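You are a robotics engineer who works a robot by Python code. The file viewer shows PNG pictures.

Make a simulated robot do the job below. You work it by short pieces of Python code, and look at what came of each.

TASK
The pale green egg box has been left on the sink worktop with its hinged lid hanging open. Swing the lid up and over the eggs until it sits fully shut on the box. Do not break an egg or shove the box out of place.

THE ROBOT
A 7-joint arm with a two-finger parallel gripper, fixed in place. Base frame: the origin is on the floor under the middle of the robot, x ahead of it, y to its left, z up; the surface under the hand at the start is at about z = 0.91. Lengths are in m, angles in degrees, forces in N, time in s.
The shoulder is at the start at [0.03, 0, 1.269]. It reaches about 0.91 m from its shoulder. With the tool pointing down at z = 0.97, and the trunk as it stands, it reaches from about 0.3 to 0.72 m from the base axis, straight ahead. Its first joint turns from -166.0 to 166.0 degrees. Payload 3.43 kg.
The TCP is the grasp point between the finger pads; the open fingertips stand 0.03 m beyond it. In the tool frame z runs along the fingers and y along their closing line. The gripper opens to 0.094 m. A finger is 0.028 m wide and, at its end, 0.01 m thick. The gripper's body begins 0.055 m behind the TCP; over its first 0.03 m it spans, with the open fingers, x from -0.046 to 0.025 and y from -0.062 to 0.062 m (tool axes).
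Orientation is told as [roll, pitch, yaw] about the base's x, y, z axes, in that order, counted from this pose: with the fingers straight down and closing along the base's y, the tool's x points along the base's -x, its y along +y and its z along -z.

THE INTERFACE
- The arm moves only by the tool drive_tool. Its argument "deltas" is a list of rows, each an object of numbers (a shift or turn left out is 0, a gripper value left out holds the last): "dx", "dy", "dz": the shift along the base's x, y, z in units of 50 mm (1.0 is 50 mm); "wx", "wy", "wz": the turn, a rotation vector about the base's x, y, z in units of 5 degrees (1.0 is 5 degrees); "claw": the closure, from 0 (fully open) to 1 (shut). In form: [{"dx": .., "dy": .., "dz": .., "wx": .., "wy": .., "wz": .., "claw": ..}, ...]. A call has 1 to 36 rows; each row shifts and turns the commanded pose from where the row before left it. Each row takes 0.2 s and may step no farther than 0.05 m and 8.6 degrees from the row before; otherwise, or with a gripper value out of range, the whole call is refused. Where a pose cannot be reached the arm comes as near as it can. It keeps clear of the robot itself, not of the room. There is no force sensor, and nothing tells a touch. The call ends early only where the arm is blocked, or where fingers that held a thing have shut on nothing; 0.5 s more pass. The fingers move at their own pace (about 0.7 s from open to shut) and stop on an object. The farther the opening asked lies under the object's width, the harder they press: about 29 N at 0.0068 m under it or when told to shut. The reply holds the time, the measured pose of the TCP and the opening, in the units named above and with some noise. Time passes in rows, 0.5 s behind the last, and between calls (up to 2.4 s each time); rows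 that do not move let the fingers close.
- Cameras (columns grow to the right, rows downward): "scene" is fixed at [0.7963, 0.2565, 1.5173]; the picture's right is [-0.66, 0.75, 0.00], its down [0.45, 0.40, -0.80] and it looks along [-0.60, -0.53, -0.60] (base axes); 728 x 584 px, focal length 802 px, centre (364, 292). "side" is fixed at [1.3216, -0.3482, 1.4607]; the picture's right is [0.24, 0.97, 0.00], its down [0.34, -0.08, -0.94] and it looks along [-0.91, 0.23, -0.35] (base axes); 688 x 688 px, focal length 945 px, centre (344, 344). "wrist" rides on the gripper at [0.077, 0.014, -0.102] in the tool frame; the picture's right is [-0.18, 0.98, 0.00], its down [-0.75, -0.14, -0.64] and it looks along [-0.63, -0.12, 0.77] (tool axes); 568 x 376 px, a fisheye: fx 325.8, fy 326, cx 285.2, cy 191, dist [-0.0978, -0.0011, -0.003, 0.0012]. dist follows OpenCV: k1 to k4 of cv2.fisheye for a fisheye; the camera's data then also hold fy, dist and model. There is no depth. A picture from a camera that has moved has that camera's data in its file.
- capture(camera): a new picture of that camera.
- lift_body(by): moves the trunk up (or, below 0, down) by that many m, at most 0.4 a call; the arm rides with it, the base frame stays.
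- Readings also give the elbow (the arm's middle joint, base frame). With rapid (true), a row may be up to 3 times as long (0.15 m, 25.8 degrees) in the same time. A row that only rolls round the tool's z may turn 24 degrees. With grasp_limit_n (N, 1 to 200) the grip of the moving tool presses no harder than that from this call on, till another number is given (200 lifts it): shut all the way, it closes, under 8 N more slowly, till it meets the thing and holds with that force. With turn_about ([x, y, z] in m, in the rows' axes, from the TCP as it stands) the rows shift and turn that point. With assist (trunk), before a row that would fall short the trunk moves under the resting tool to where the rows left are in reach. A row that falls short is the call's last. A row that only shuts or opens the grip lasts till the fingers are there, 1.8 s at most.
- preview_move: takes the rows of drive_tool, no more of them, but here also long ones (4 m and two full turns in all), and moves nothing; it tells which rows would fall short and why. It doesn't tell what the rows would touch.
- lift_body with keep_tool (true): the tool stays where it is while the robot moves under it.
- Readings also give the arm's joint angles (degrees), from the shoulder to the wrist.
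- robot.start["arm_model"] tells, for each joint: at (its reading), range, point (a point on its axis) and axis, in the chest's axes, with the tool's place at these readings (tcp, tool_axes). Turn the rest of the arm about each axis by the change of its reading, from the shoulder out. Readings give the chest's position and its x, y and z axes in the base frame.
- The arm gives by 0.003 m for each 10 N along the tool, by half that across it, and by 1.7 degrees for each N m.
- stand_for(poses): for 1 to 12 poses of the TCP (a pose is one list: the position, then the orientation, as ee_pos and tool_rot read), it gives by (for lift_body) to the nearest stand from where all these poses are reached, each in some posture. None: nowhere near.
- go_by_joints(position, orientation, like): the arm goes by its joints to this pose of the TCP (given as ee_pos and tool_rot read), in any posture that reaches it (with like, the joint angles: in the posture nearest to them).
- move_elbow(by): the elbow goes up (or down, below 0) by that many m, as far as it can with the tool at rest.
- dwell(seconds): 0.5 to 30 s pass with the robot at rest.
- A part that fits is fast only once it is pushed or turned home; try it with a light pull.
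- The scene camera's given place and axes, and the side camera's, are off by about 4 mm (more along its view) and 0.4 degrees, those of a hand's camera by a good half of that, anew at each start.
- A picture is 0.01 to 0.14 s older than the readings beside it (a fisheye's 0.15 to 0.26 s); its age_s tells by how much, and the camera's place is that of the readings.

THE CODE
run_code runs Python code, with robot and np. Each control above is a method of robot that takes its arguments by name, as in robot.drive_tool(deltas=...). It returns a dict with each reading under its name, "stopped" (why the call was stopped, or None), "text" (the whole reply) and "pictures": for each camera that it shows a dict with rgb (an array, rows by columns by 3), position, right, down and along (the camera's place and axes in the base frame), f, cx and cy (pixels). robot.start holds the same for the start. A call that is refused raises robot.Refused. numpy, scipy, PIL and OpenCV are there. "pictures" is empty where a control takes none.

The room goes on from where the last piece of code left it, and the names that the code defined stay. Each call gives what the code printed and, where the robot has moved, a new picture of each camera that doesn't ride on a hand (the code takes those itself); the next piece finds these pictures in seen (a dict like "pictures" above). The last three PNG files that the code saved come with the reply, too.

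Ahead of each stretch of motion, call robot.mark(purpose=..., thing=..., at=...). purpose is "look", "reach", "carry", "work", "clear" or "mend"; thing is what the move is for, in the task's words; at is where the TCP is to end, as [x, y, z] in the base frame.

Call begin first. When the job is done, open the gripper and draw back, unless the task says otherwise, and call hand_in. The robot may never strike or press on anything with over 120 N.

Request:
begin()

```text
The code runs in /workdir/runs/start0.
t: 0.0
ee_pos: [0.4553, -0.1097, 1.276]
tool_rot: [0.0, 0.0, 0.0]
opening: 0.094
joint angles: [6.2, 14.6, -9.7, 104.7, 2.8, 60.9, -17.0]
elbow: [0.1544, -0.0207, 1.6104]
trunk travel left (down, up): [-0.278, 0.312]
chest position: [-0.0004, 0.0007, 1.2685]
chest axes: [[1.0, 0.0, -0.0002], [0.0, 1.0, 0.0], [0.0002, 0.0, 1.0]]
at 0 s; pictures: scene, side
```

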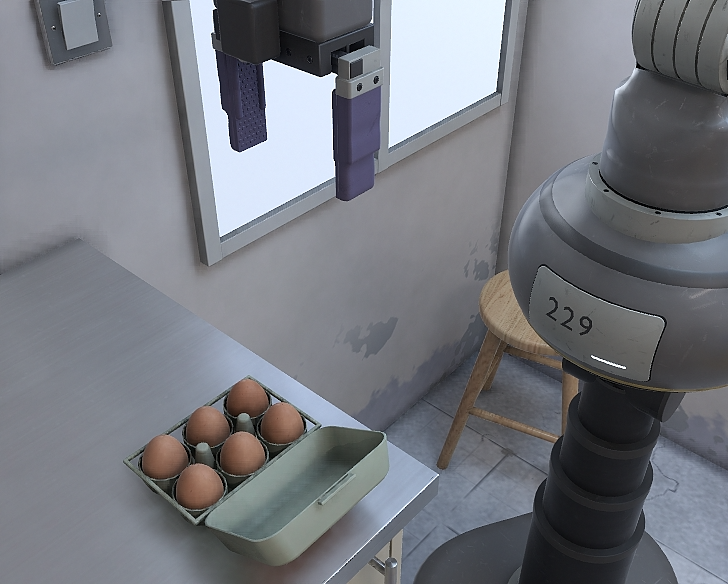

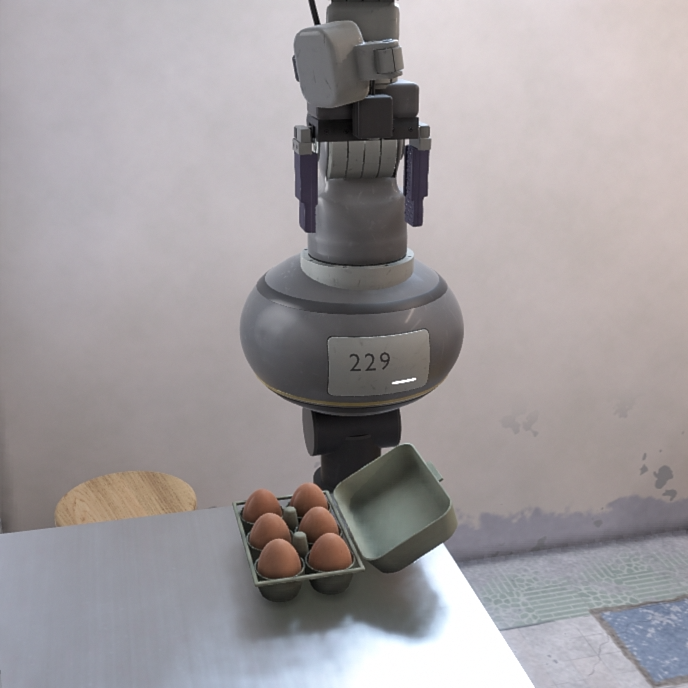

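```python
from PIL import Image
import cv2
print(robot.start.keys())
print(robot.start['arm_model'])
P0=robot.start['pictures']
for k,v in P0.items(): print(k,{a:b for a,b in v.items() if a!='rgb'})
def crop(p,box,s,name):
    im=Image.fromarray(p['rgb']).crop(box); im=im.resize((im.width*s,im.height*s),Image.BICUBIC); im.save(name)
crop(P0['scene'],(110,360,410,584),4,'a.png')
crop(P0['side'],(220,430,470,620),5,'b.png')
w=robot.capture(camera='wrist'); W0=w['pictures']['wrist']; print({a:b for a,b in W0.items() if a!='rgb'})
crop(W0,(0,0,568,376),2,'c.png')
```

```text
dict_keys(['stopped', 'text', 't', 'ee_pos', 'tool_rot', 'opening', 'joint angles', 'elbow', 'trunk travel left (down, up)', 'chest position', 'chest axes', 'pictures', 'arm_model'])
{'at': [6.24, 14.62, -9.69, 104.66, 2.78, 60.94, -16.98], 'range': [[-164.0, 164.0], [-84.0, 118.0], [-147.0, 147.0], [2.0, 147.0], [-164.0, 164.0], [-115.0, 115.0], [-172.0, 172.0]], 'point': [[0.0298, 0.0, -0.1654], [0.0297, 0.0, 0.0002], [0.0571, -0.0029, 0.1059], [0.1559, -0.0201, 0.3432], [0.2637, -0.0511, 0.3237], [0.4548, -0.1095, 0.2128], [0.4548, -0.1095, 0.1428]], 'axis': [[0.0002, 0.0, -1.0], [0.1088, 0.9941, 0.0], [0.2507, -0.0274, 0.9677], [0.2692, 0.9622, -0.0425], [0.8362, -0.2553, -0.4854], [0.292, 0.9564, -0.0001], [0.0003, -0.0002, -1.0]], 'slides': [False, False, False, False, False, False, False], 'tcp': [0.4548, -0.1095, 0.0078], 'tool_axes': [[-1.0, -0.0001, -0.0003], [-0.0001, 1.0, -0.0002], [0.0003, -0.0002, -1.0]]}
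scene {'position': array([0.7963, 0.2565, 1.5173]), 'right': array([-0.6609,  0.7504,  0.    ]), 'down': array([ 0.4538,  0.3997, -0.7964]), 'along': array([-0.5977, -0.5264, -0.6047]), 'f': 802.3, 'cx': 364.0, 'cy': 292.0, 'age_s': 0.044}
wrist {'position': array([ 0.3785, -0.0948,  1.3779]), 'right': array([ 0.1832,  0.983 , -0.    ]), 'down': array([ 0.7542, -0.1405,  0.6414]), 'along': array([ 0.6305, -0.1175, -0.7672]), 'f': 325.8, 'cx': 285.2, 'cy': 191.0, 'fy': 326.0, 'dist': array([-0.0978, -0.0011, -0.003 ,  0.0012]), 'model': 'fisheye', 'age_s': 0.232}
side {'position': array([ 1.3216, -0.3482,  1.4607]), 'right': array([0.2412, 0.9705, 0.    ]), 'down': array([ 0.3407, -0.0847, -0.9363]), 'along': array([-0.9087,  0.2258, -0.3511]), 'f': 945.1, 'cx': 344.0, 'cy': 344.0, 'age_s': 0.031}
{'position': array([ 0.3785, -0.0948,  1.3779]), 'right': array([ 0.1832,  0.983 , -0.    ]), 'down': array([ 0.7542, -0.1405,  0.6414]), 'along': array([ 0.6305, -0.1175, -0.7672]), 'f': 325.8, 'cx': 285.2, 'cy': 191.0, 'fy': 326.0, 'dist': array([-0.0978, -0.0011, -0.003 ,  0.0012]), 'model': 'fisheye', 'age_s': 0.232}
at 0 s; pictures: a.png, b.png, c.png
```

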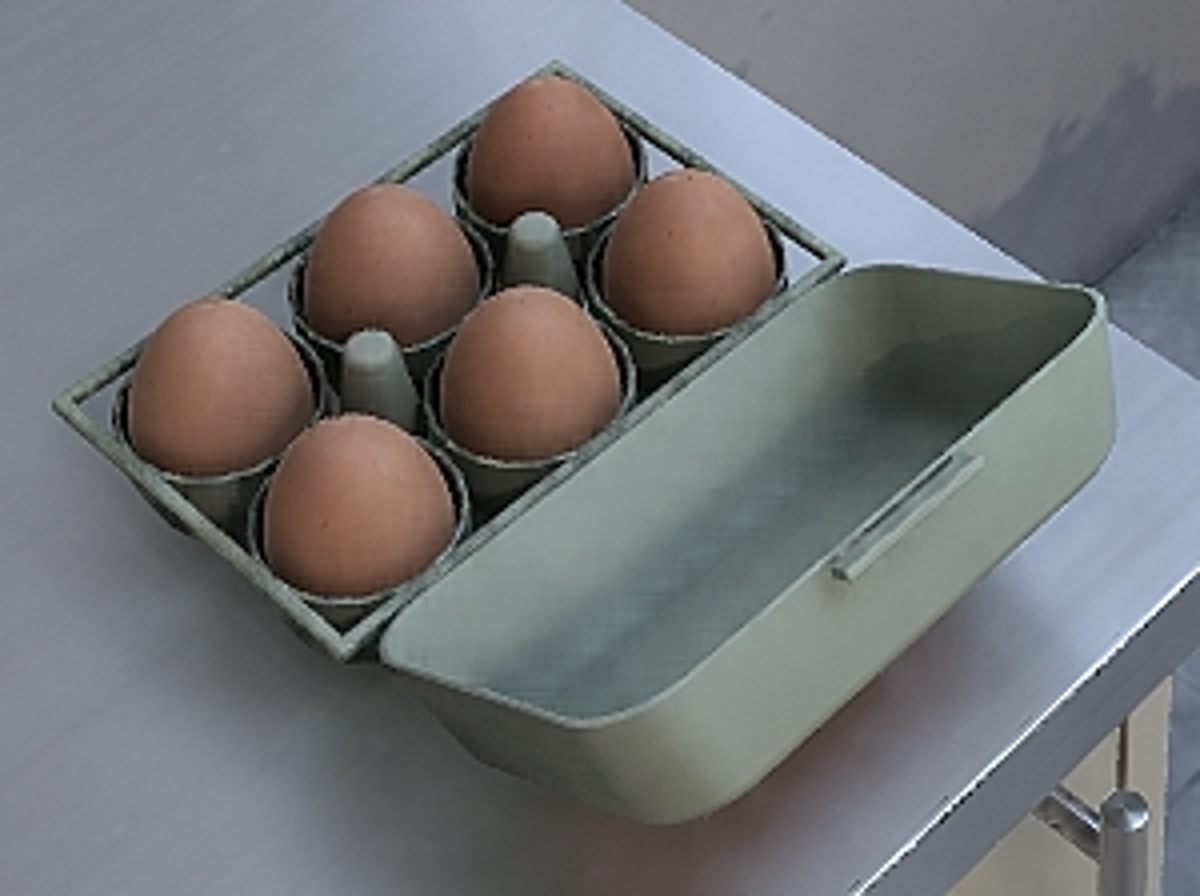

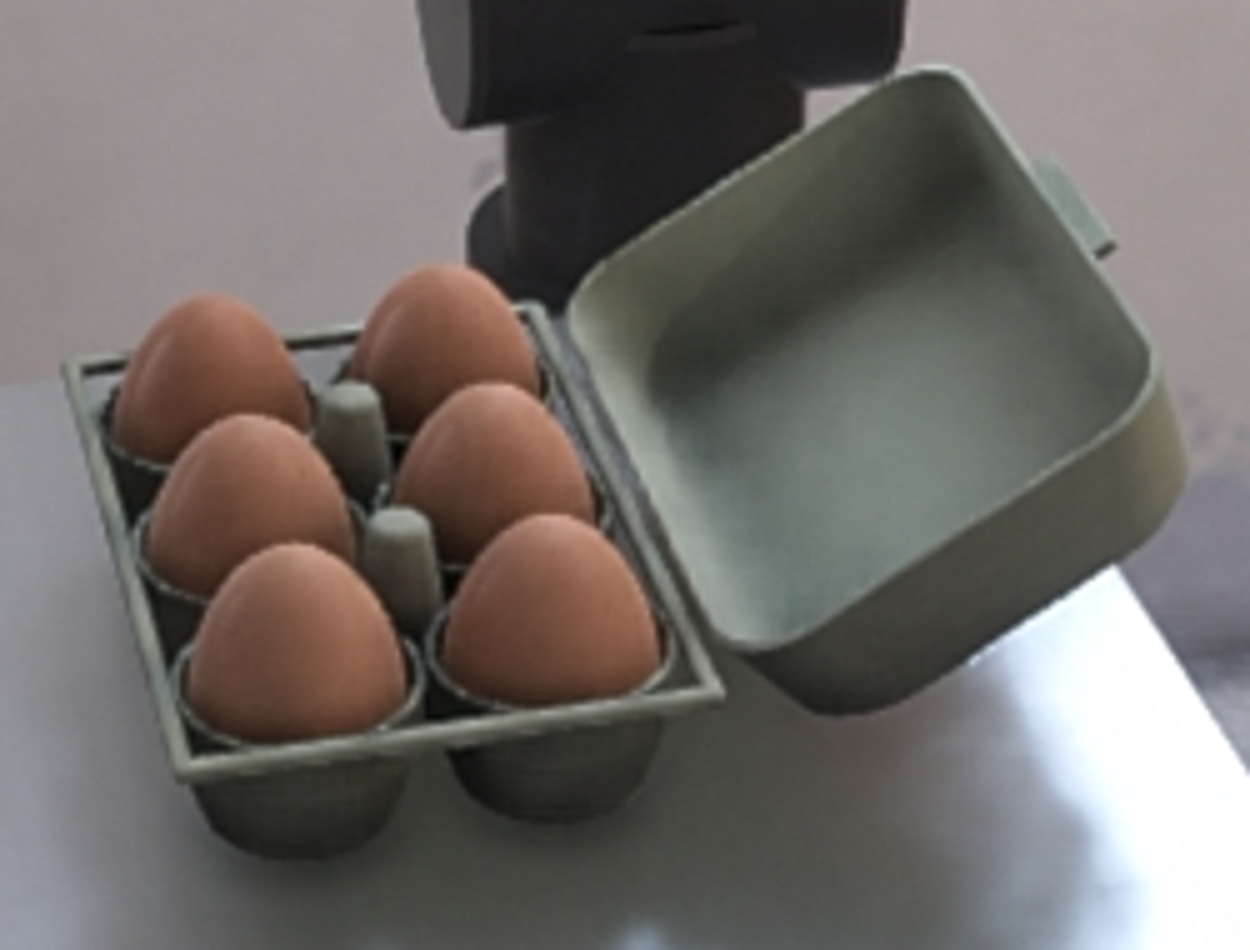

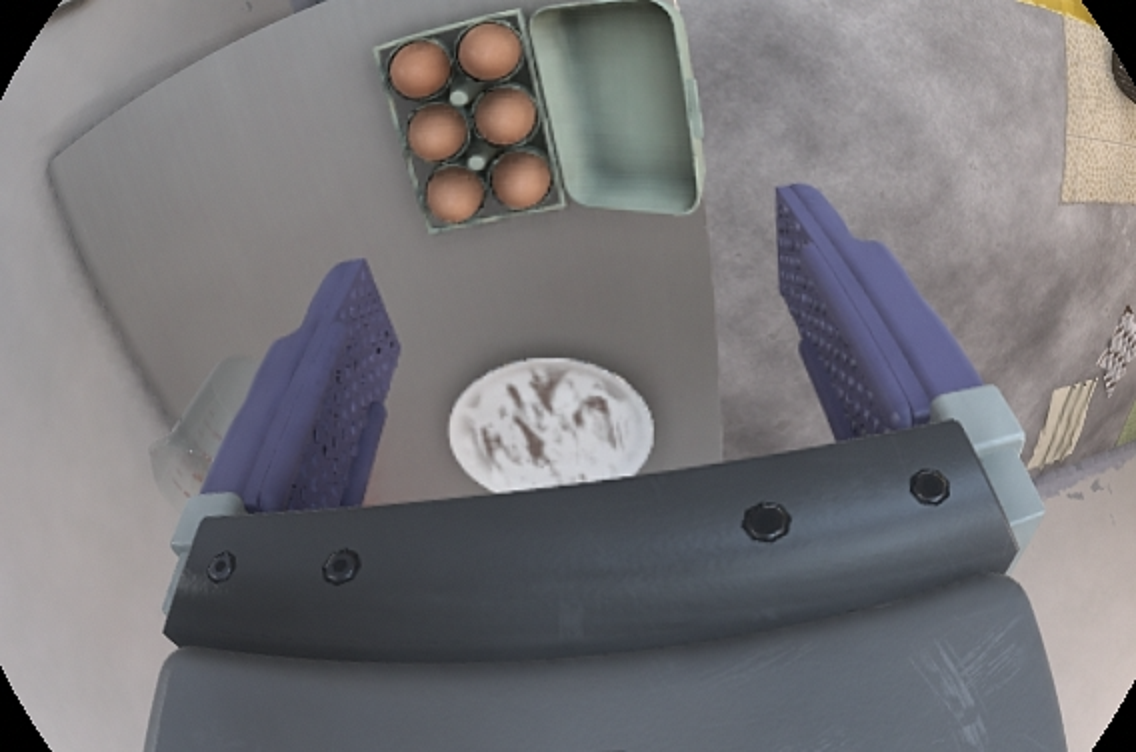

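```python
def ray(p,u,v):
    if 'dist' in p:
        K=np.array([[p['f'],0,p['cx']],[0,p['fy'],p['cy']],[0,0,1]])
        x,y=cv2.fisheye.undistortPoints(np.array([[[u,v]]],float),K,np.array(p['dist'],float))[0,0]
    else: x,y=(u-p['cx'])/p['f'],(v-p['cy'])/p['f']
    d=x*np.array(p['right'])+y*np.array(p['down'])+np.array(p['along'])
    return np.array(p['position']),d/np.linalg.norm(d)
def proj(p,X):
    X=np.atleast_2d(X)-p['position']
    c=np.stack([X@p['right'],X@p['down'],X@p['along']],1)
    if 'dist' in p:
        r=np.hypot(c[:,0],c[:,1]); th=np.arctan2(r,c[:,2]); k=p['dist']
        td=th*(1+k[0]*th**2+k[1]*th**4+k[2]*th**6+k[3]*th**8)
        return np.stack([p['cx']+p['f']*td*c[:,0]/r,p['cy']+p['fy']*td*c[:,1]/r],1)
    return np.stack([p['cx']+p['f']*c[:,0]/c[:,2],p['cy']+p['f']*c[:,1]/c[:,2]],1)
def tri(obs):
    A=np.zeros((3,3));b=np.zeros(3)
    for p,u,v in obs:
        o,d=ray(p,u,v);M=np.eye(3)-np.outer(d,d);A+=M;b+=M@o
    X=np.linalg.solve(A,b)
    return X,[np.round(proj(p,X)[0]-[u,v],1) for p,u,v in obs]
S=lambda u,v:(P0['scene'],110+u/4,360+v/4)
D=lambda u,v:(P0['side'],220+u/5,430+v/5)
Wr=lambda u,v:(W0,u/2,v/2)
pts={'far -y':[S(55,405),D(180,777),Wr(430,233)],
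'far +y':[S(343,657),D(723,692),Wr(565,206)],
'near -y':[S(555,62),D(65,362),Wr(375,48)],
'near +y':[S(846,262),D(540,303),Wr(521,10)],
'post far':[S(370,345),D(398,520),Wr(477,162)],
'post near':[S(535,226),D(350,393),Wr(459,97)],
'tab far':[S(848,575),D(1113,243),Wr(703,137)],
'tab near':[S(982,458),D(1053,157),Wr(696,79)],
}
for k,o in pts.items():
    X,e=tri(o);print(k,X.round(4),e, tri(o[:2])[0].round(4))
crop(W0,(170,0,370,130),6,'c.png')
```

```text
far -y [ 0.5714 -0.2437  0.9374] [array([-2.8,  2.1]), array([ 3.4, -1.6]), array([-2.2, -1.2])] [ 0.567  -0.2467  0.9335]
far +y [ 0.5709 -0.1378  0.9381] [array([-1.9,  1. ]), array([ 3.3, -1.1]), array([-2.1, -1.1])] [ 0.5675 -0.14    0.9347]
near -y [ 0.415  -0.2437  0.9372] [array([-2.3,  1.3]), array([ 3.5, -0.4]), array([-2.5, -1. ])] [ 0.4094 -0.2468  0.9337]
near +y [ 0.4151 -0.1377  0.9375] [array([-2.3,  0.5]), array([ 3.2, -0.3]), array([-1.9, -1.3])] [ 0.41   -0.1397  0.9338]
post far [ 0.5178 -0.1906  0.9525] [array([-1.9,  1.9]), array([ 3.4, -1.3]), array([-2.7, -1. ])] [ 0.5136 -0.1935  0.9492]
post near [ 0.4669 -0.1908  0.9523] [array([-2. ,  1.7]), array([ 3.1, -1. ]), array([-2.4, -1. ])] [ 0.4623 -0.1934  0.949 ]
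tab far [ 0.5123 -0.0394  0.9927] [array([-0.9,  1.3]), array([ 3.3, -1.7]), array([-3., -1.])] [ 0.509  -0.0417  0.9893]
tab near [ 0.4726 -0.039   0.9924] [array([-0.9,  1.7]), array([ 3. , -1.8]), array([-3.1, -1. ])] [ 0.469  -0.0413  0.989 ]
at 0 s; pictures: c.png
```

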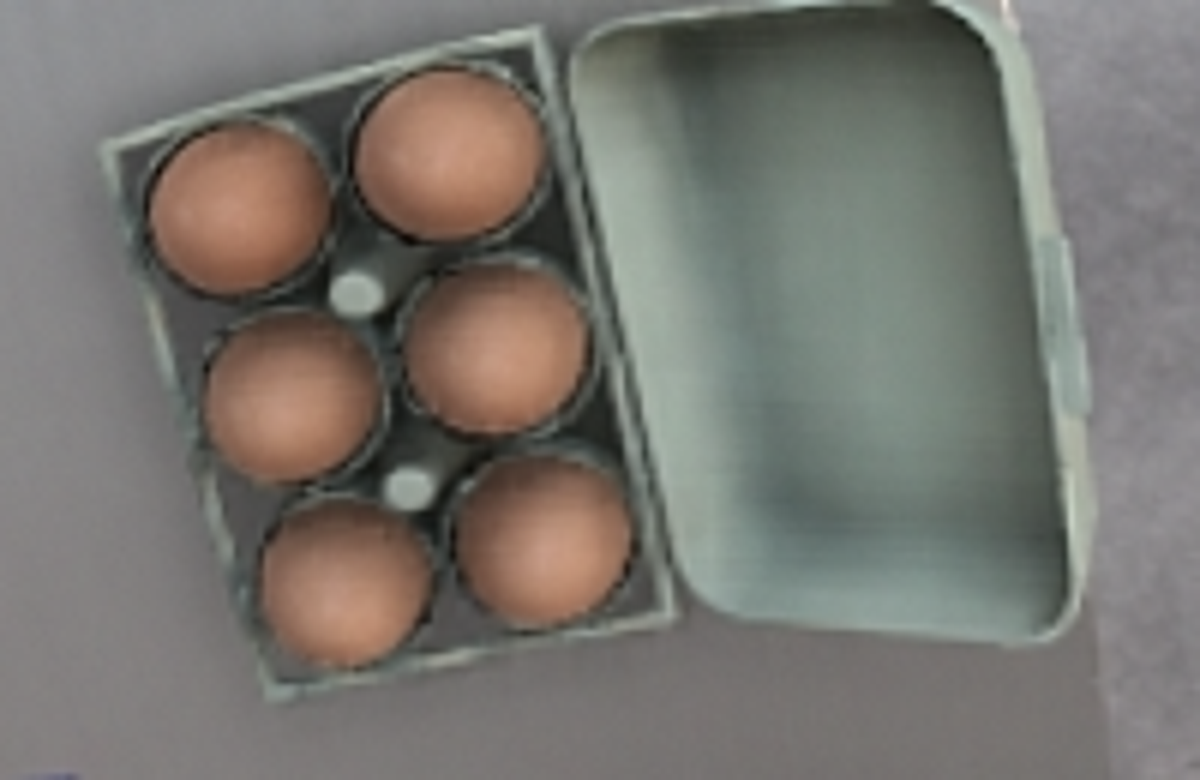

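```python
from PIL import ImageDraw
def over(p,box,s,name,pts=None,lines=None):
    im=Image.fromarray(p['rgb']).crop(box); im=im.resize((im.width*s,im.height*s),Image.BICUBIC)
    d=ImageDraw.Draw(im)
    if pts is not None:
        for u,v in (proj(p,pts)-box[:2])*s: d.ellipse([u-3,v-3,u+3,v+3],fill=(255,0,0))
    for L in (lines or []):
        q=(proj(p,L)-box[:2])*s; d.line([tuple(a) for a in q],fill=(255,255,0),width=1)
    im.save(name)
T=np.array([0.455,-0.1096,1.276])
tips=np.array([T+[sx*0.014,sy*yy,-0.03] for sx in(-1,1) for sy in(-1,1) for yy in(0.047,0.057)])
over(P0['scene'],(200,20,400,220),5,'a.png',tips)
over(P0['side'],(280,110,440,250),7,'b.png',tips)
over(W0,(130,70,460,230),4,'c.png',tips)
```

```text
at 0 s; pictures: a.png, b.png, c.png
```

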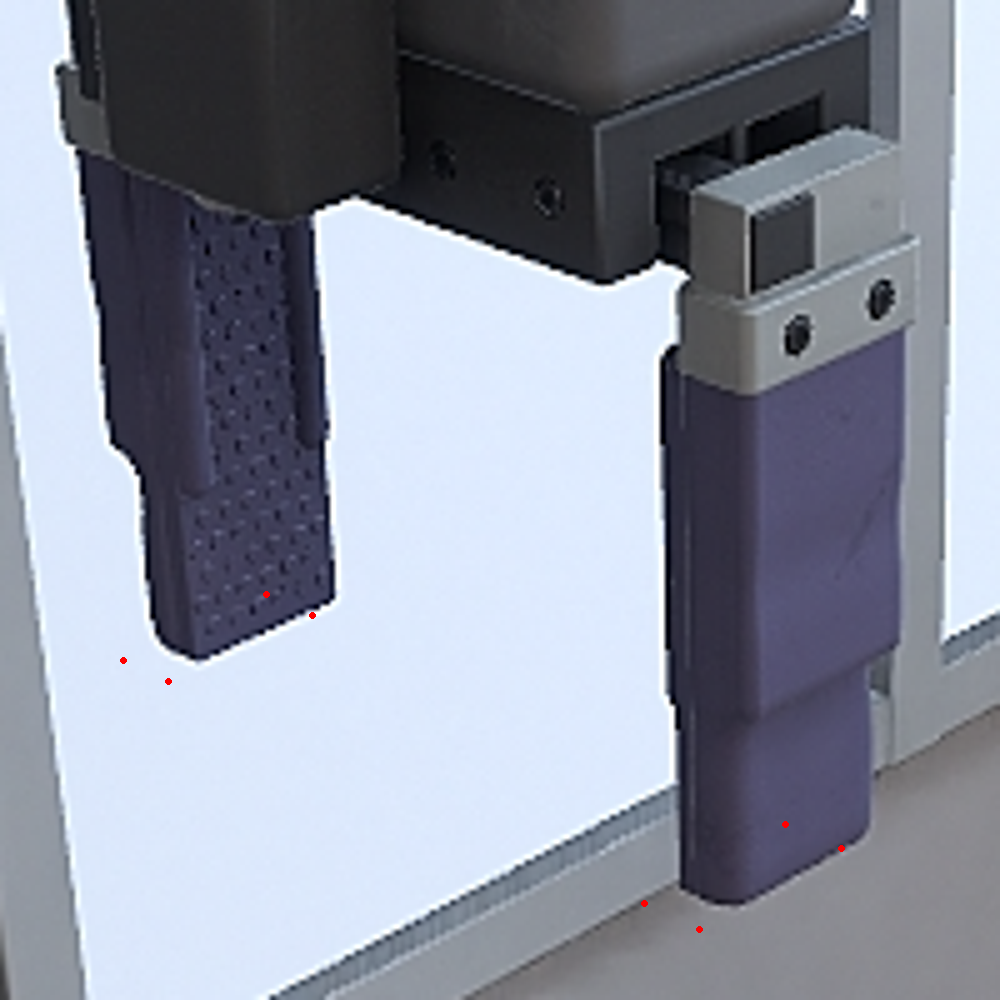

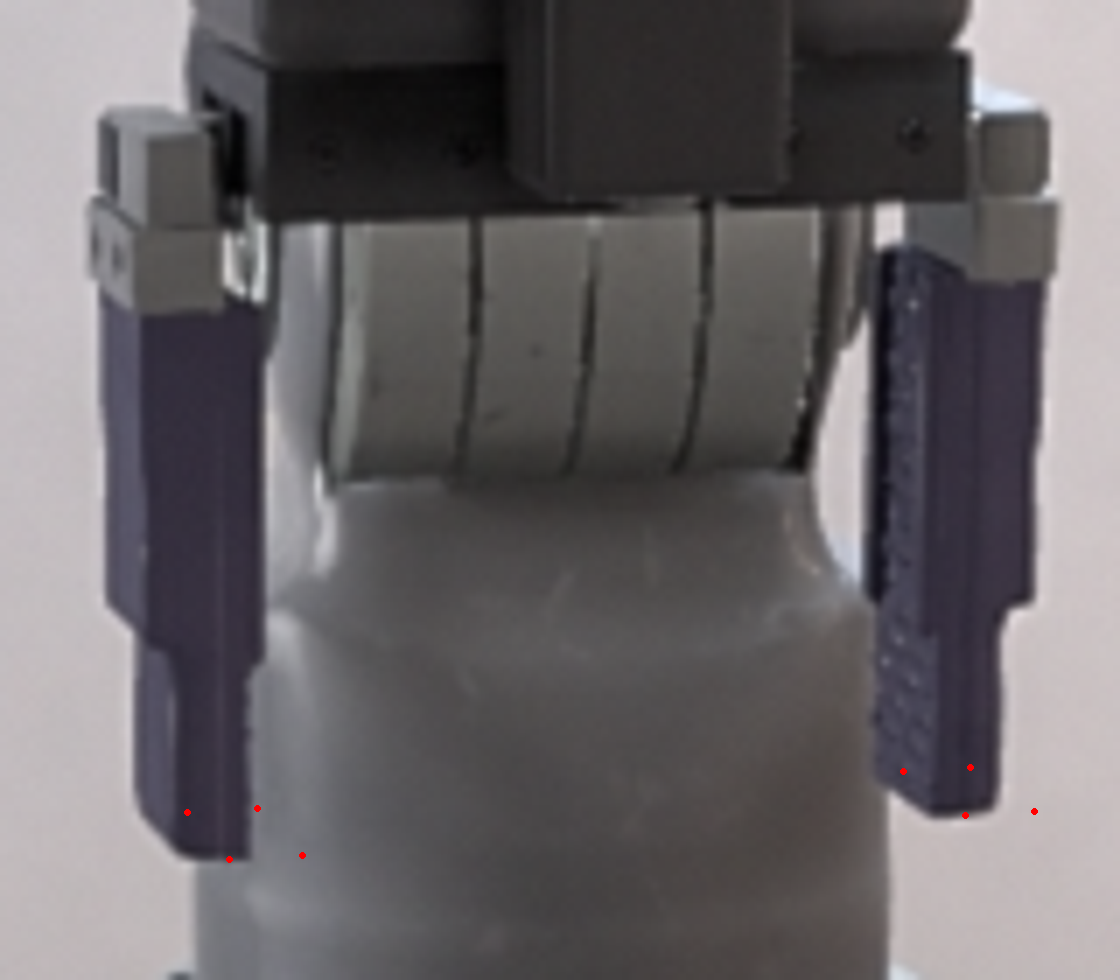

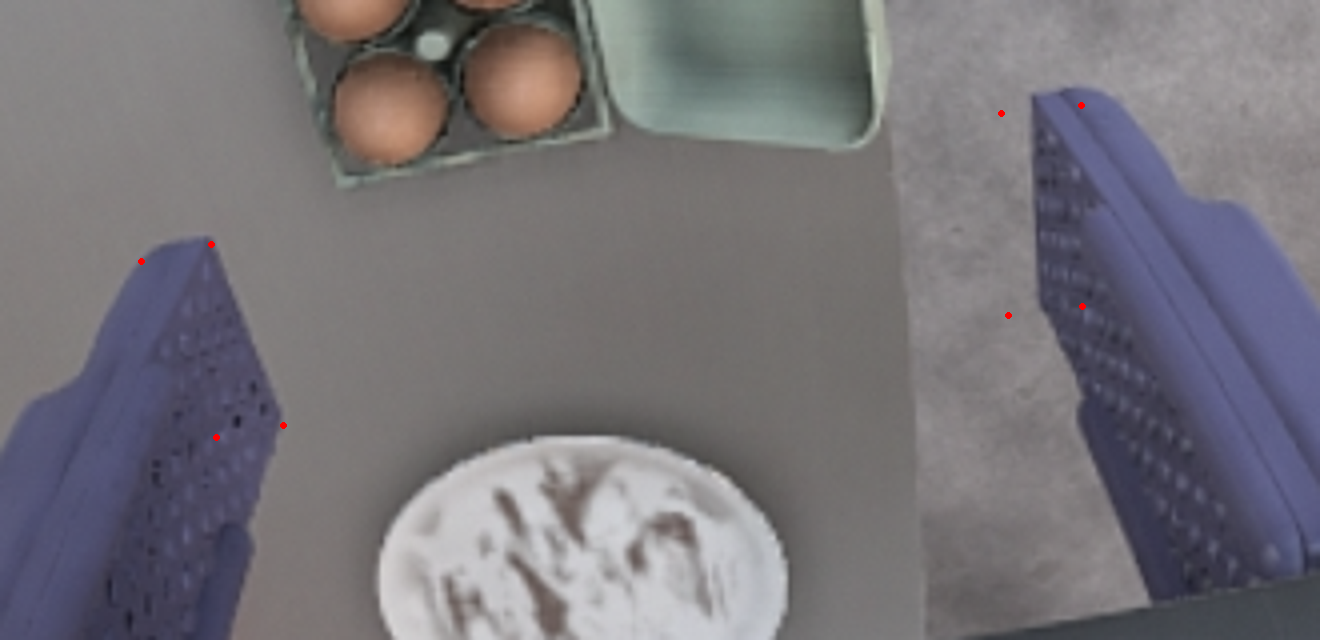

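```python
from scipy.optimize import least_squares
from scipy.spatial.transform import Rotation as Rot
def corr(p,c):
    q=dict(p); B=np.stack([p['right'],p['down'],p['along']],1)
    q['position']=p['position']+B@c[:3]; B2=B@Rot.from_rotvec(c[3:]).as_matrix()
    q['right'],q['down'],q['along']=B2.T; return q
name=lambda p:'wrist' if 'dist' in p else ('scene' if p['cx']==364 else 'side')
fo=[(P0['scene'],200+200/5,20+661/5,1,-1),(P0['scene'],200+335/5,20+599/5,-1,-1),(P0['scene'],200+680/5,20+888/5,1,1),
(P0['side'],280+250/7,110+859/7,1,-1),(P0['side'],280+932/7,110+817/7,1,1),(P0['side'],280+876/7,110+777/7,-1,1),
(W0,130+211/4,70+237/4,-1,-1),(W0,130+282/4,70+418/4,1,-1),(W0,130+1032/4,70+95/4,-1,1),(W0,130+1039/4,70+302/4,1,1)]
keys=list(pts)
def unpack(x): return dict(scene=x[0:6],side=x[6:12],wrist=x[12:18]),x[18:21],x[21:].reshape(-1,3)
def res(x):
    C,g,X=unpack(x);r=[]
    for k,Xi in zip(keys,X):
        for p,u,v in pts[k]: r+=list((proj(corr(p,C[name(p)]),Xi)[0]-[u,v])/0.6)
    for p,u,v,sx,sy in fo: r+=list((proj(corr(p,C[name(p)]),T+[sx*g[0],sy*g[1],-g[2]])[0]-[u,v])/0.7)
    for k,s in(('scene',1),('side',1),('wrist',.6)): r+=list(C[k]/(s*np.array([.003,.003,.005,.005,.005,.005])))
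    r+=list((g-[.014,.048,.03])/[.001,.002,.0007])
    r+=list((X[:4,2]-X[:4,2].mean())/.0003)
    return np.array(r)
x0=np.r_[np.zeros(18),.014,.048,.03,np.concatenate([tri(pts[k])[0] for k in keys])]
s=least_squares(res,x0,x_scale=.001);C,g,X=unpack(s.x)
sd=np.sqrt(np.diag(np.linalg.inv(s.jac.T@s.jac)))
print(s.cost,g,{k:v.round(4) for k,v in C.items()})
for k,a,b in zip(keys,X,sd[21:].reshape(-1,3)):print(k,a.round(4),b.round(4))
cc=lambda p:corr(p,C[name(p)])
def onz(p,u,v,z):
    o,d=ray(cc(p),u,v);return o+d*(z-o[2])/d[2]
for z in(.9,.905,.91):
    print(z,[onz(P0['scene'],*a,z).round(3) for a in[(438,475),(324,583),(265,360)]],[onz(P0['side'],*a,z).round(3) for a in[(444,544),(534,687),(220,507)]],onz(W0,355,120,z).round(3))
print('plate',[onz(W0,*a,.92).round(3) for a in[(275,179),(225,215),(327,215)]])
```

```text
12.167362996712804 [0.01377467 0.04814379 0.02990785] {'scene': array([-0.0016,  0.003 , -0.003 ,  0.0008, -0.0036, -0.0032]), 'side': array([ 0.0023, -0.001 ,  0.0006, -0.0005,  0.0035, -0.0003]), 'wrist': array([-0.0017,  0.0009,  0.0032, -0.0014, -0.0009,  0.0029])}
far -y [ 0.5753 -0.2419  0.9393] [0.001  0.001  0.0018]
far +y [ 0.5749 -0.1365  0.9394] [0.001  0.0008 0.0018]
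near -y [ 0.4197 -0.2418  0.9394] [0.001  0.001  0.0018]
near +y [ 0.4198 -0.1362  0.9394] [0.001  0.0008 0.0018]
post far [ 0.522  -0.1892  0.9543] [0.0009 0.0008 0.0018]
post near [ 0.4714 -0.1892  0.9543] [0.0009 0.0008 0.0018]
tab far [ 0.5168 -0.0387  0.9937] [0.0008 0.0008 0.0016]
tab near [ 0.4772 -0.0383  0.9938] [0.0008 0.0007 0.0016]
0.9 [array([ 0.366, -0.031,  0.9  ]), array([ 0.525, -0.033,  0.9  ]), array([ 0.364, -0.281,  0.9  ])] [array([ 0.494, -0.025,  0.9  ]), array([ 0.724, -0.026,  0.9  ]), array([ 0.358, -0.25 ,  0.9  ])] [ 0.643 -0.027  0.9  ]
0.905 [array([ 0.369, -0.029,  0.905]), array([ 0.527, -0.03 ,  0.905]), array([ 0.367, -0.277,  0.905])] [array([ 0.501, -0.028,  0.905]), array([ 0.73 , -0.029,  0.905]), array([ 0.366, -0.251,  0.905])] [ 0.64  -0.028  0.905]
0.91 [array([ 0.373, -0.027,  0.91 ]), array([ 0.53 , -0.028,  0.91 ]), array([ 0.371, -0.273,  0.91 ])] [array([ 0.509, -0.031,  0.91 ]), array([ 0.735, -0.032,  0.91 ]), array([ 0.375, -0.252,  0.91 ])] [ 0.637 -0.029  0.91 ]
plate [array([ 0.726, -0.18 ,  0.92 ]), array([ 0.795, -0.296,  0.92 ]), array([ 0.832, -0.098,  0.92 ])]
at 0 s; pictures: none, as the robot has not moved
```

```python
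XC=0.4972; H=np.array([XC,-0.1352,0.9395])
def un(th):
    t=np.radians(th);return np.array([0,-np.cos(t),np.sin(t)]),np.array([0,np.sin(t),np.cos(t)])
def rr(a,b,r):
    o=[]
    for (sx,sy),a0 in zip([(1,1),(-1,1),(-1,-1),(1,-1)],[0,90,180,270]):
        for t in np.radians(np.linspace(a0,a0+90,8)): o.append([sx*(a-r)+r*np.cos(t),sy*(b-r)+r*np.sin(t)])
    o=np.array(o+o[:1]);return np.concatenate([np.linspace(o[i],o[i+1],5) for i in range(len(o)-1)])
def lid(th,dep=.034,ins=.005,H=H):
    u,n=un(th);ex=np.array([1,0,0])
    f=lambda q,h:H+np.outer(q[:,0],ex)+np.outer(q[:,1]+.054,u)+h*n
    return [f(rr(.0775,.0525,.016),0),f(rr(.0775-ins,.0525-ins,.015),dep)]
rim=np.concatenate([np.linspace(X[i],X[j],8) for i,j in[(0,1),(1,3),(3,2),(2,0)]])
L=lid(150)+[rim]
over(cc(P0['scene']),(110,360,410,584),4,'a.png',lines=L)
over(cc(P0['side']),(220,430,470,620),5,'b.png',lines=L)
over(cc(W0),(170,0,370,130),6,'c.png',lines=L)
```

```text
at 0 s; pictures: a.png, b.png, c.png
```

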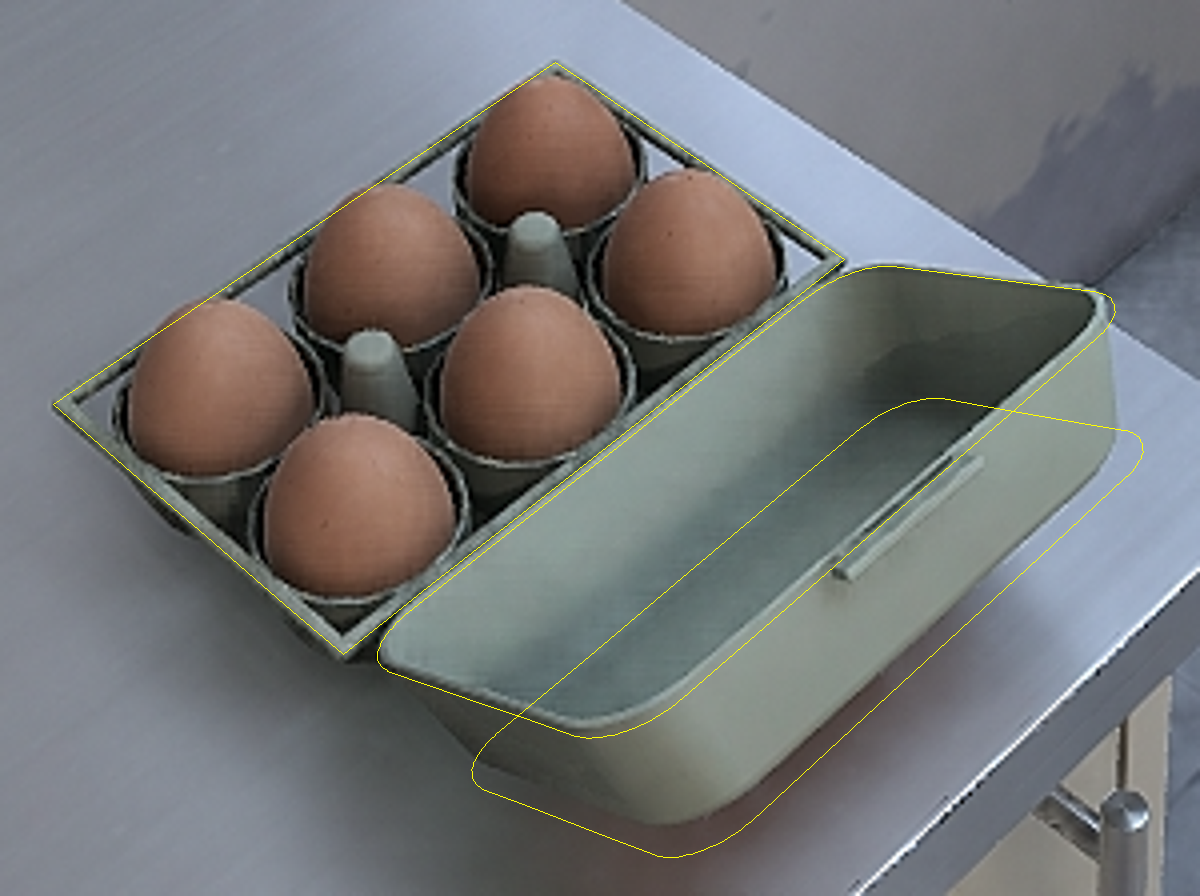

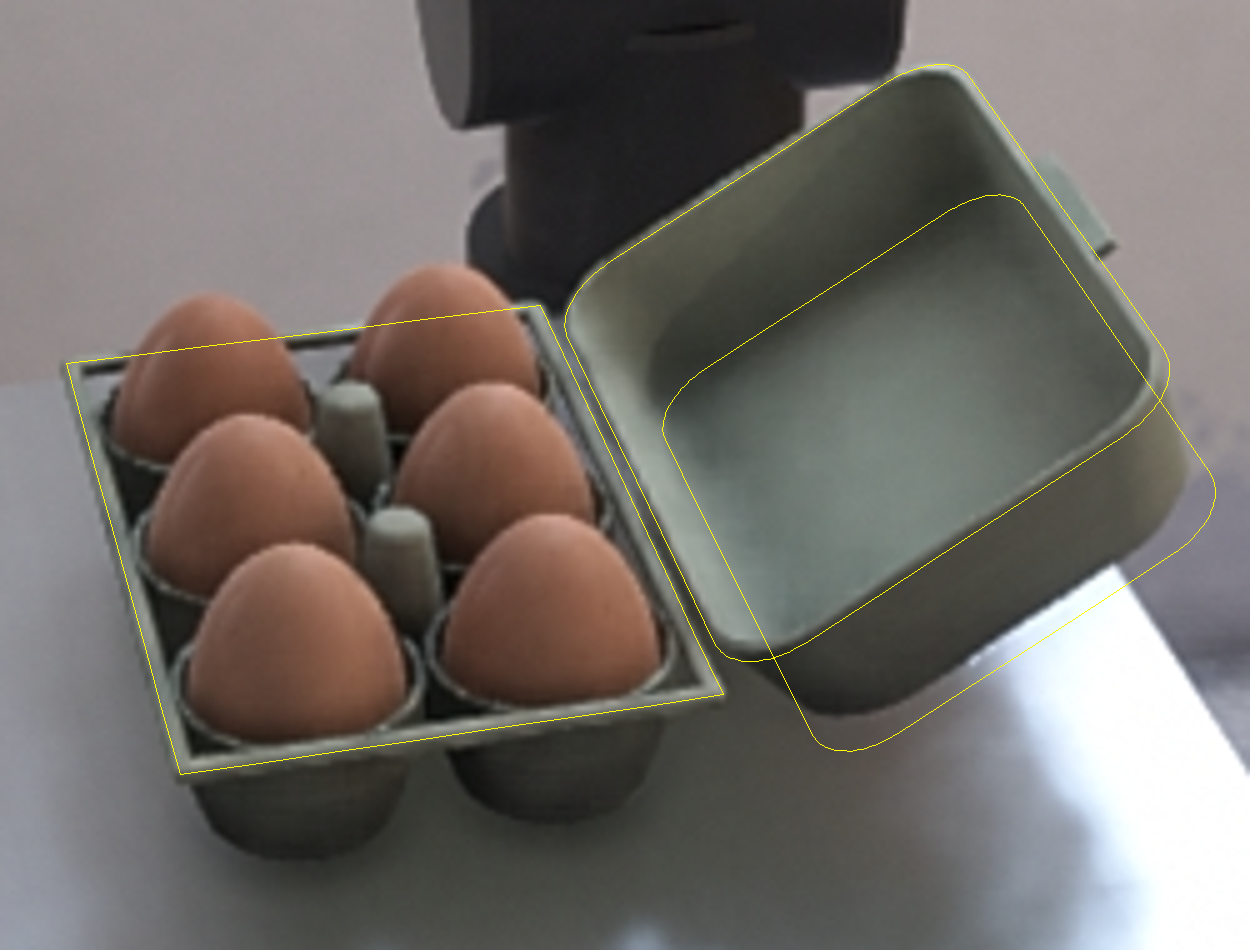

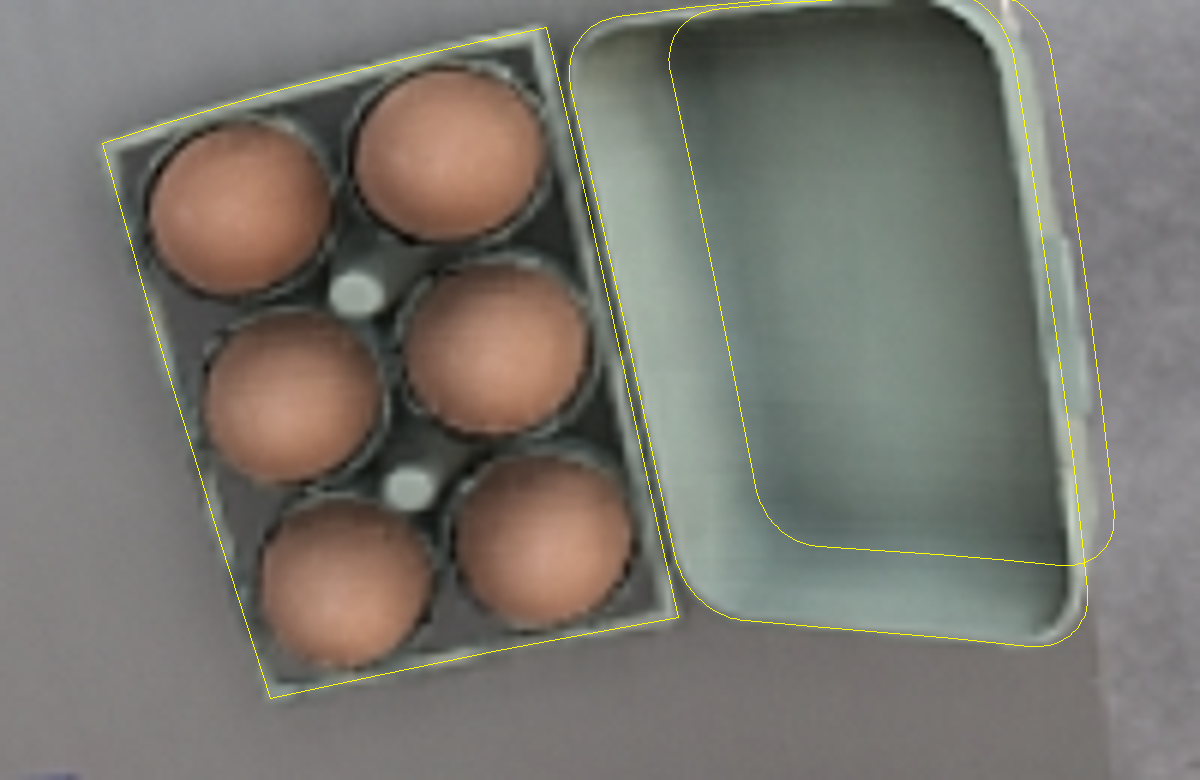

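```python
from scipy.spatial import ConvexHull
def lid(th,q,H=H):
    a,b,u0,r,dep,ins=q;u,n=un(th);ex=np.array([1,0,0])
    f=lambda q,h:H+np.outer(q[:,0],ex)+np.outer(q[:,1]+u0,u)+h*n
    return [f(rr(a,b,r),0),f(rr(a-ins,b-ins,r*.9),dep)]
def sdist(poly,pt):
    E=ConvexHull(poly).equations;return (E[:,:2]@pt+E[:,2]).max()
sil=[S(*a) for a in[(470,765),(420,712),(560,795),(660,824),(730,803),(850,703),(1000,565),(1095,478),(1116,420),(1110,330),(1000,277),(890,264)]]+\
[D(*a) for a in[(775,685),(830,714),(880,706),(970,660),(1110,565),(1165,520),(1187,465),(1175,405),(935,65),(750,163),(600,262)]]+\
[(W0,170+a/6,b/6) for a,b in[(1098,510),(1040,130),(850,630)]]
rimo=[S(*a) for a in[(380,650),(480,698),(590,727),(680,685),(780,598),(1040,385),(1102,305),(600,462),(1000,277)]]+[D(*a) for a in[(568,320),(650,510),(745,652),(950,548),(1158,365),(1000,120),(750,163)]]
def res2(x):
    L=lid(x[0],x[1:]);A=np.concatenate(L)
    return [sdist(proj(cc(p),A),[u,v]) for p,u,v in sil]+[sdist(proj(cc(p),L[0]),[u,v]) for p,u,v in rimo]
s2=least_squares(res2,[150,.076,.051,.053,.016,.031,.008],x_scale=[1]+[.001]*6);print(s2.x.round(4),np.round(s2.fun,1))
Q=s2.x[1:];TH0=s2.x[0]
print('egg top',tri([(cc(p),u,v) for p,u,v in[S(215,312),D(295,548),(W0,170+345/6,580/6)]]))
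L=lid(TH0,Q)
over(cc(P0['scene']),(110,360,410,584),4,'a.png',lines=L)
over(cc(P0['side']),(220,430,470,620),5,'b.png',lines=L)
```

```text
[1.490097e+02 7.800000e-02 5.270000e-02 5.380000e-02 2.080000e-02
 3.080000e-02 7.200000e-03] [ 2.3  1.7 -0.7 -0.7  0.5  1.3  0.9  0.8 -0.2  0.5 -0.4  0.4  0.1 -1.
 -1.8 -0.1 -0.3 -0.5 -0.3  0.2 -0.3  0.4  1.1  0.  -1.2 -0.6  0.7 -0.9
 -0.3 -0.6 -0.9  1.4 -0.7 -0.4 -0.4  0.1 -0.3 -0.7  0.2 -0.2 -0.1  0.4]
egg top (array([ 0.54154513, -0.21252565,  0.96282643]), [array([4.8, 1.3]), array([0.9, 0.4]), array([-2.6,  2.5])])
at 0 s; pictures: a.png, b.png
```

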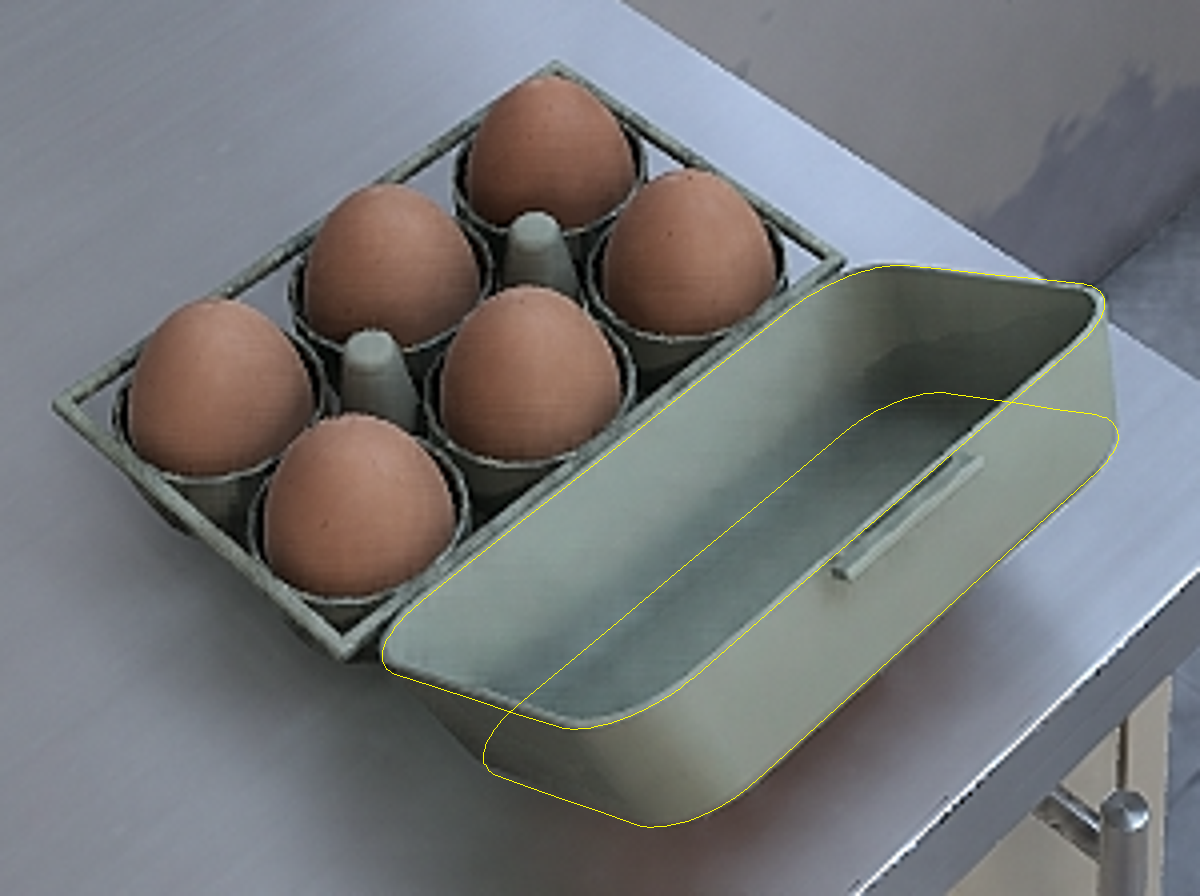

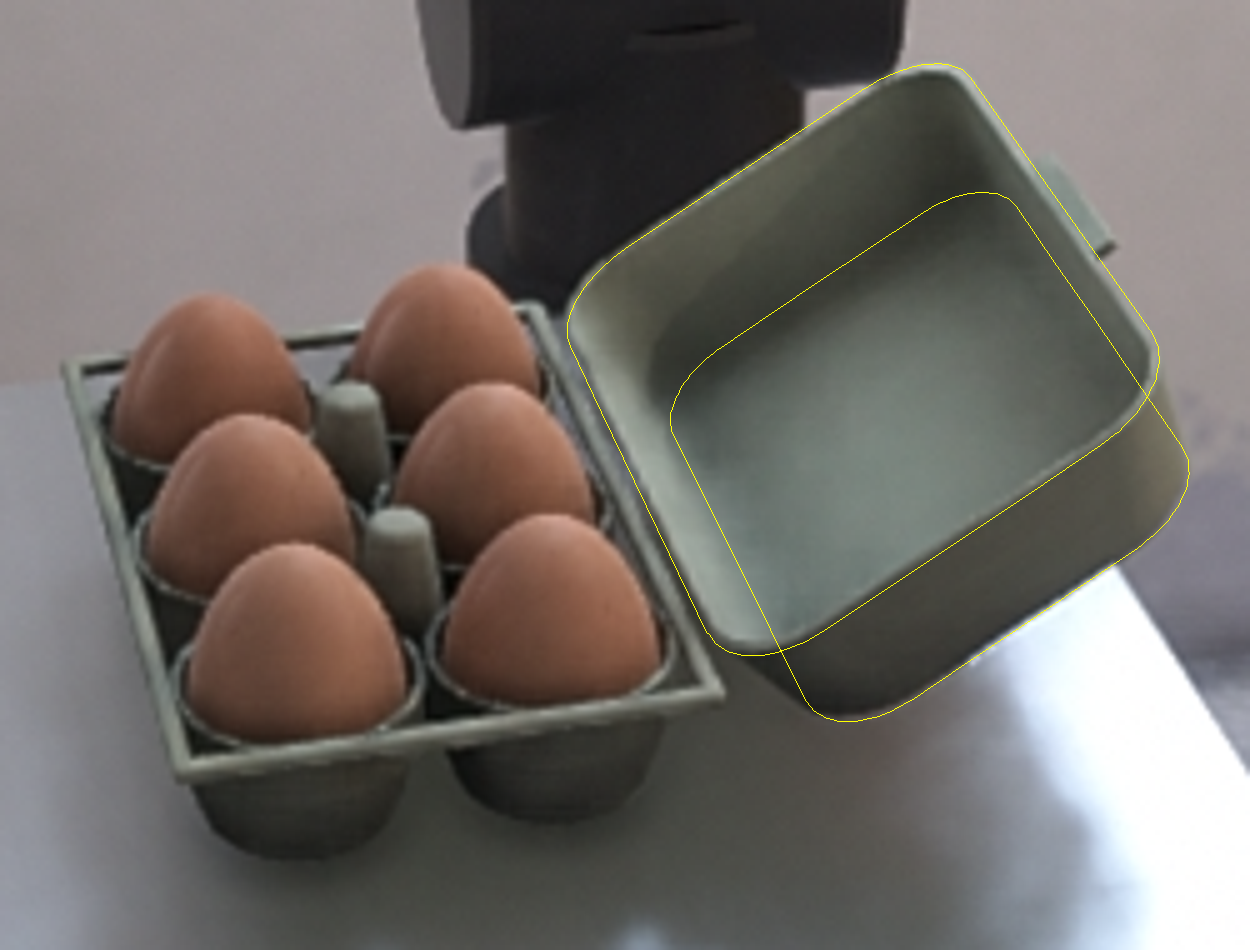

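```python
DEP=0.0315
def axes(phi):
    f=np.radians(phi);return np.array([0,np.cos(f),-np.sin(f)]),np.array([0,-np.sin(f),-np.cos(f)])
def tcpE(E,phi):
    yt,zt=axes(phi);return E-0.03*zt+0.010*yt
def onlid(th,phi,uu=0.080,gap=0):
    u,n=un(th);return tcpE(H+uu*u+(DEP+gap)*n,phi)
def rows(path,p0,phi0,claw=None):
    R=[]
    for i,(p,phi) in enumerate(path):
        d=(p-p0)/.05;r=dict(dx=float(d[0]),dy=float(d[1]),dz=float(d[2]),wx=float(-(phi-phi0)/5))
        if claw is not None:r['claw']=float(claw[i])
        R.append(r);p0,phi0=p,phi
    return R
PH=57
pre=onlid(149,PH,gap=0.008);yt,zt=axes(PH)
B=[T,T+[.02,.06,-.09],pre-0.09*zt,pre]
tt=np.linspace(0,1,400)[:,None];cur=(1-tt)**3*B[0]+3*tt*(1-tt)**2*B[1]+3*tt**2*(1-tt)*B[2]+tt**3*B[3]
al=np.r_[0,np.cumsum(np.linalg.norm(np.diff(cur,axis=0),axis=1))]
N=15;k=np.arange(1,N+1)/N;sm=k*k*(3-2*k)
path1=[(np.array([np.interp(a*al[-1],al,cur[:,j]) for j in range(3)]),PH*(lambda z:z*z*(3-2*z))(min(1,b/.87))) for a,b in zip(sm,k)]
R1=rows(path1,T,0,np.minimum(1,k*2))
u,n=un(149);lp=np.array([H+a*u+b*n for a,b in[(.113,0),(.113,.003),(.104,.015),(.099,.031),(.09,.0315),(.08,.0315)]])
for p,phi in path1:
    yt,zt=axes(phi);F=np.array([p+a*zt-(0.01 if a>0 else .016)*yt for a in np.linspace(-.05,.03,33)])
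    print(p.round(3),round(phi,1),np.linalg.norm(F[:,None,1:]-lp[None,:,1:],axis=2).min().round(3))
print(robot.preview_move(deltas=R1)['text'])
ph=lambda th:np.interp(th,[0,135,149],[0,PH,PH])
path2=[(onlid(th,ph(th)),ph(th)) for th in np.linspace(149,0,18)]
print(robot.preview_move(deltas=R1+rows(path2,*path1[-1]))['text'])
```

```text
[ 0.456 -0.107  1.272] 1.0 0.257
[ 0.458 -0.1    1.262] 3.6 0.246
[ 0.461 -0.089  1.245] 7.7 0.228
[ 0.465 -0.076  1.223] 12.8 0.206
[ 0.47  -0.061  1.198] 18.7 0.179
[ 0.474 -0.044  1.169] 25.1 0.151
[ 0.479 -0.028  1.137] 31.6 0.12
[ 0.483 -0.014  1.105] 38.0 0.09
[ 4.870e-01 -1.000e-03  1.072e+00] 43.9 0.06
[0.491 0.007 1.04 ] 49.1 0.034
[0.494 0.01  1.01 ] 53.2 0.017
[0.496 0.006 0.984] 56.0 0.015
[ 0.497 -0.003  0.967] 57.0 0.005
[ 0.497 -0.012  0.957] 57 0.007
[ 0.497 -0.016  0.955] 57 0.008
every row is in reach
every row is in reach
at 0 s; pictures: scene, side
```

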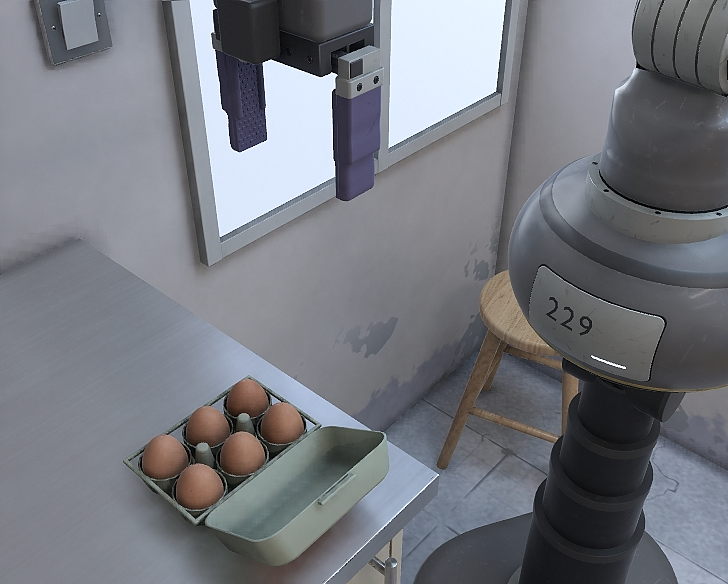

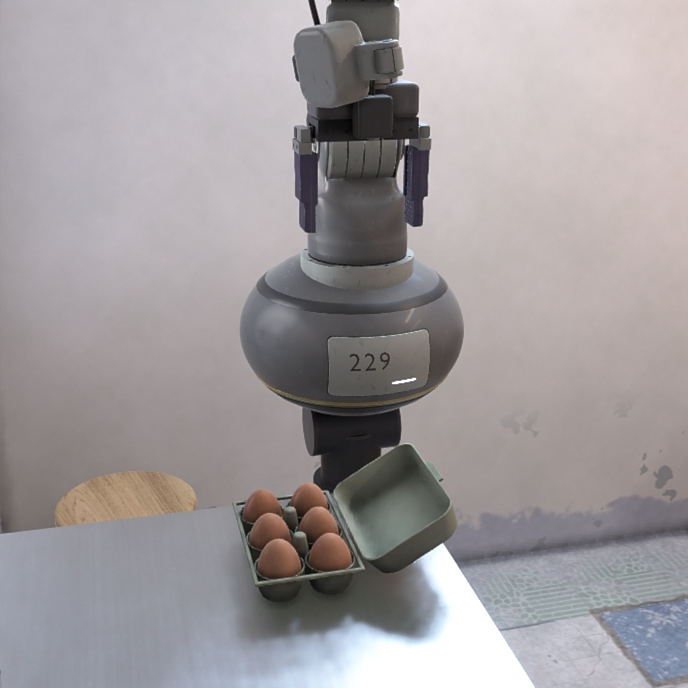

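```python
pre=onlid(149,PH,gap=0.009)
B=[T,T+[.02,.06,-.09],pre+[0,.105,.02],pre]
cur=(1-tt)**3*B[0]+3*tt*(1-tt)**2*B[1]+3*tt**2*(1-tt)*B[2]+tt**3*B[3]
al=np.r_[0,np.cumsum(np.linalg.norm(np.diff(cur,axis=0),axis=1))]
path1=[(np.array([np.interp(a*al[-1],al,cur[:,j]) for j in range(3)]),PH*(lambda z:z*z*(3-2*z))(min(1,b/.87))) for a,b in zip(sm,k)]
R1=rows(path1,T,0,np.minimum(1,k*2))
cl=[]
for p,phi in path1:
    yt,zt=axes(phi);F=np.array([p+a*zt-(0.01 if a>0 else .016)*yt for a in np.linspace(-.05,.03,33)])
    cl.append(np.linalg.norm(F[:,None,1:]-lp[None,:,1:],axis=2).min().round(3))
print(cl); assert min(cl)>=.007
def fing(r):
    Rm=Rot.from_euler('xyz',r['tool_rot'],degrees=True).as_matrix()@np.diag([-1,1,-1])
    return np.array([np.array(r['ee_pos'])+Rm@[sx*.014,y,.03] for sx in(-1,1) for y in(-.011,0,.011)])
robot.mark(purpose='reach',thing='egg box lid',at=pre.tolist())
r=robot.drive_tool(deltas=R1);print(r['text'],pre)
cmd=path1[-1]
def look(r,th=None):
    global PP
    PP={c:robot.capture(camera=c)['pictures'][c] for c in('scene','side','wrist')}
    L=[rim]+(lid(th,Q) if th is not None else [])
    over(cc(PP['scene']),(100,300,450,584),3,'a.png',fing(r),L)
    over(cc(PP['side']),(210,380,520,630),4,'b.png',fing(r),L)
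    over(cc(PP['wrist']),(0,0,568,376),2,'c.png',fing(r),L)
look(r,149)
```

```text
[np.float64(0.257), np.float64(0.245), np.float64(0.227), np.float64(0.203), np.float64(0.176), np.float64(0.146), np.float64(0.115), np.float64(0.084), np.float64(0.056), np.float64(0.036), np.float64(0.03), np.float64(0.021), np.float64(0.013), np.float64(0.01), np.float64(0.009)]
t: 3.5
ee_pos: [0.4988, -0.0158, 0.9541]
tool_rot: [-57.0, 0.0, 0.0]
opening: 0.0
joint angles: [-36.2, 71.2, -23.7, 93.8, -38.2, 50.3, 56.5]
elbow: [0.3253, 0.1975, 1.3555]
joints allow a turn about the tool's z of: [180.0, -250.0]
trunk travel left (down, up): [-0.278, 0.312]
chest position: [-0.0004, 0.0008, 1.2685]
chest axes: [[1.0, 0.0, -0.0002], [0.0, 1.0, 0.0], [0.0002, 0.0, 1.0]] [ 0.4972     -0.01516107  0.95394024]
at 4 s; pictures: scene, side, a.png, b.png, c.png
```

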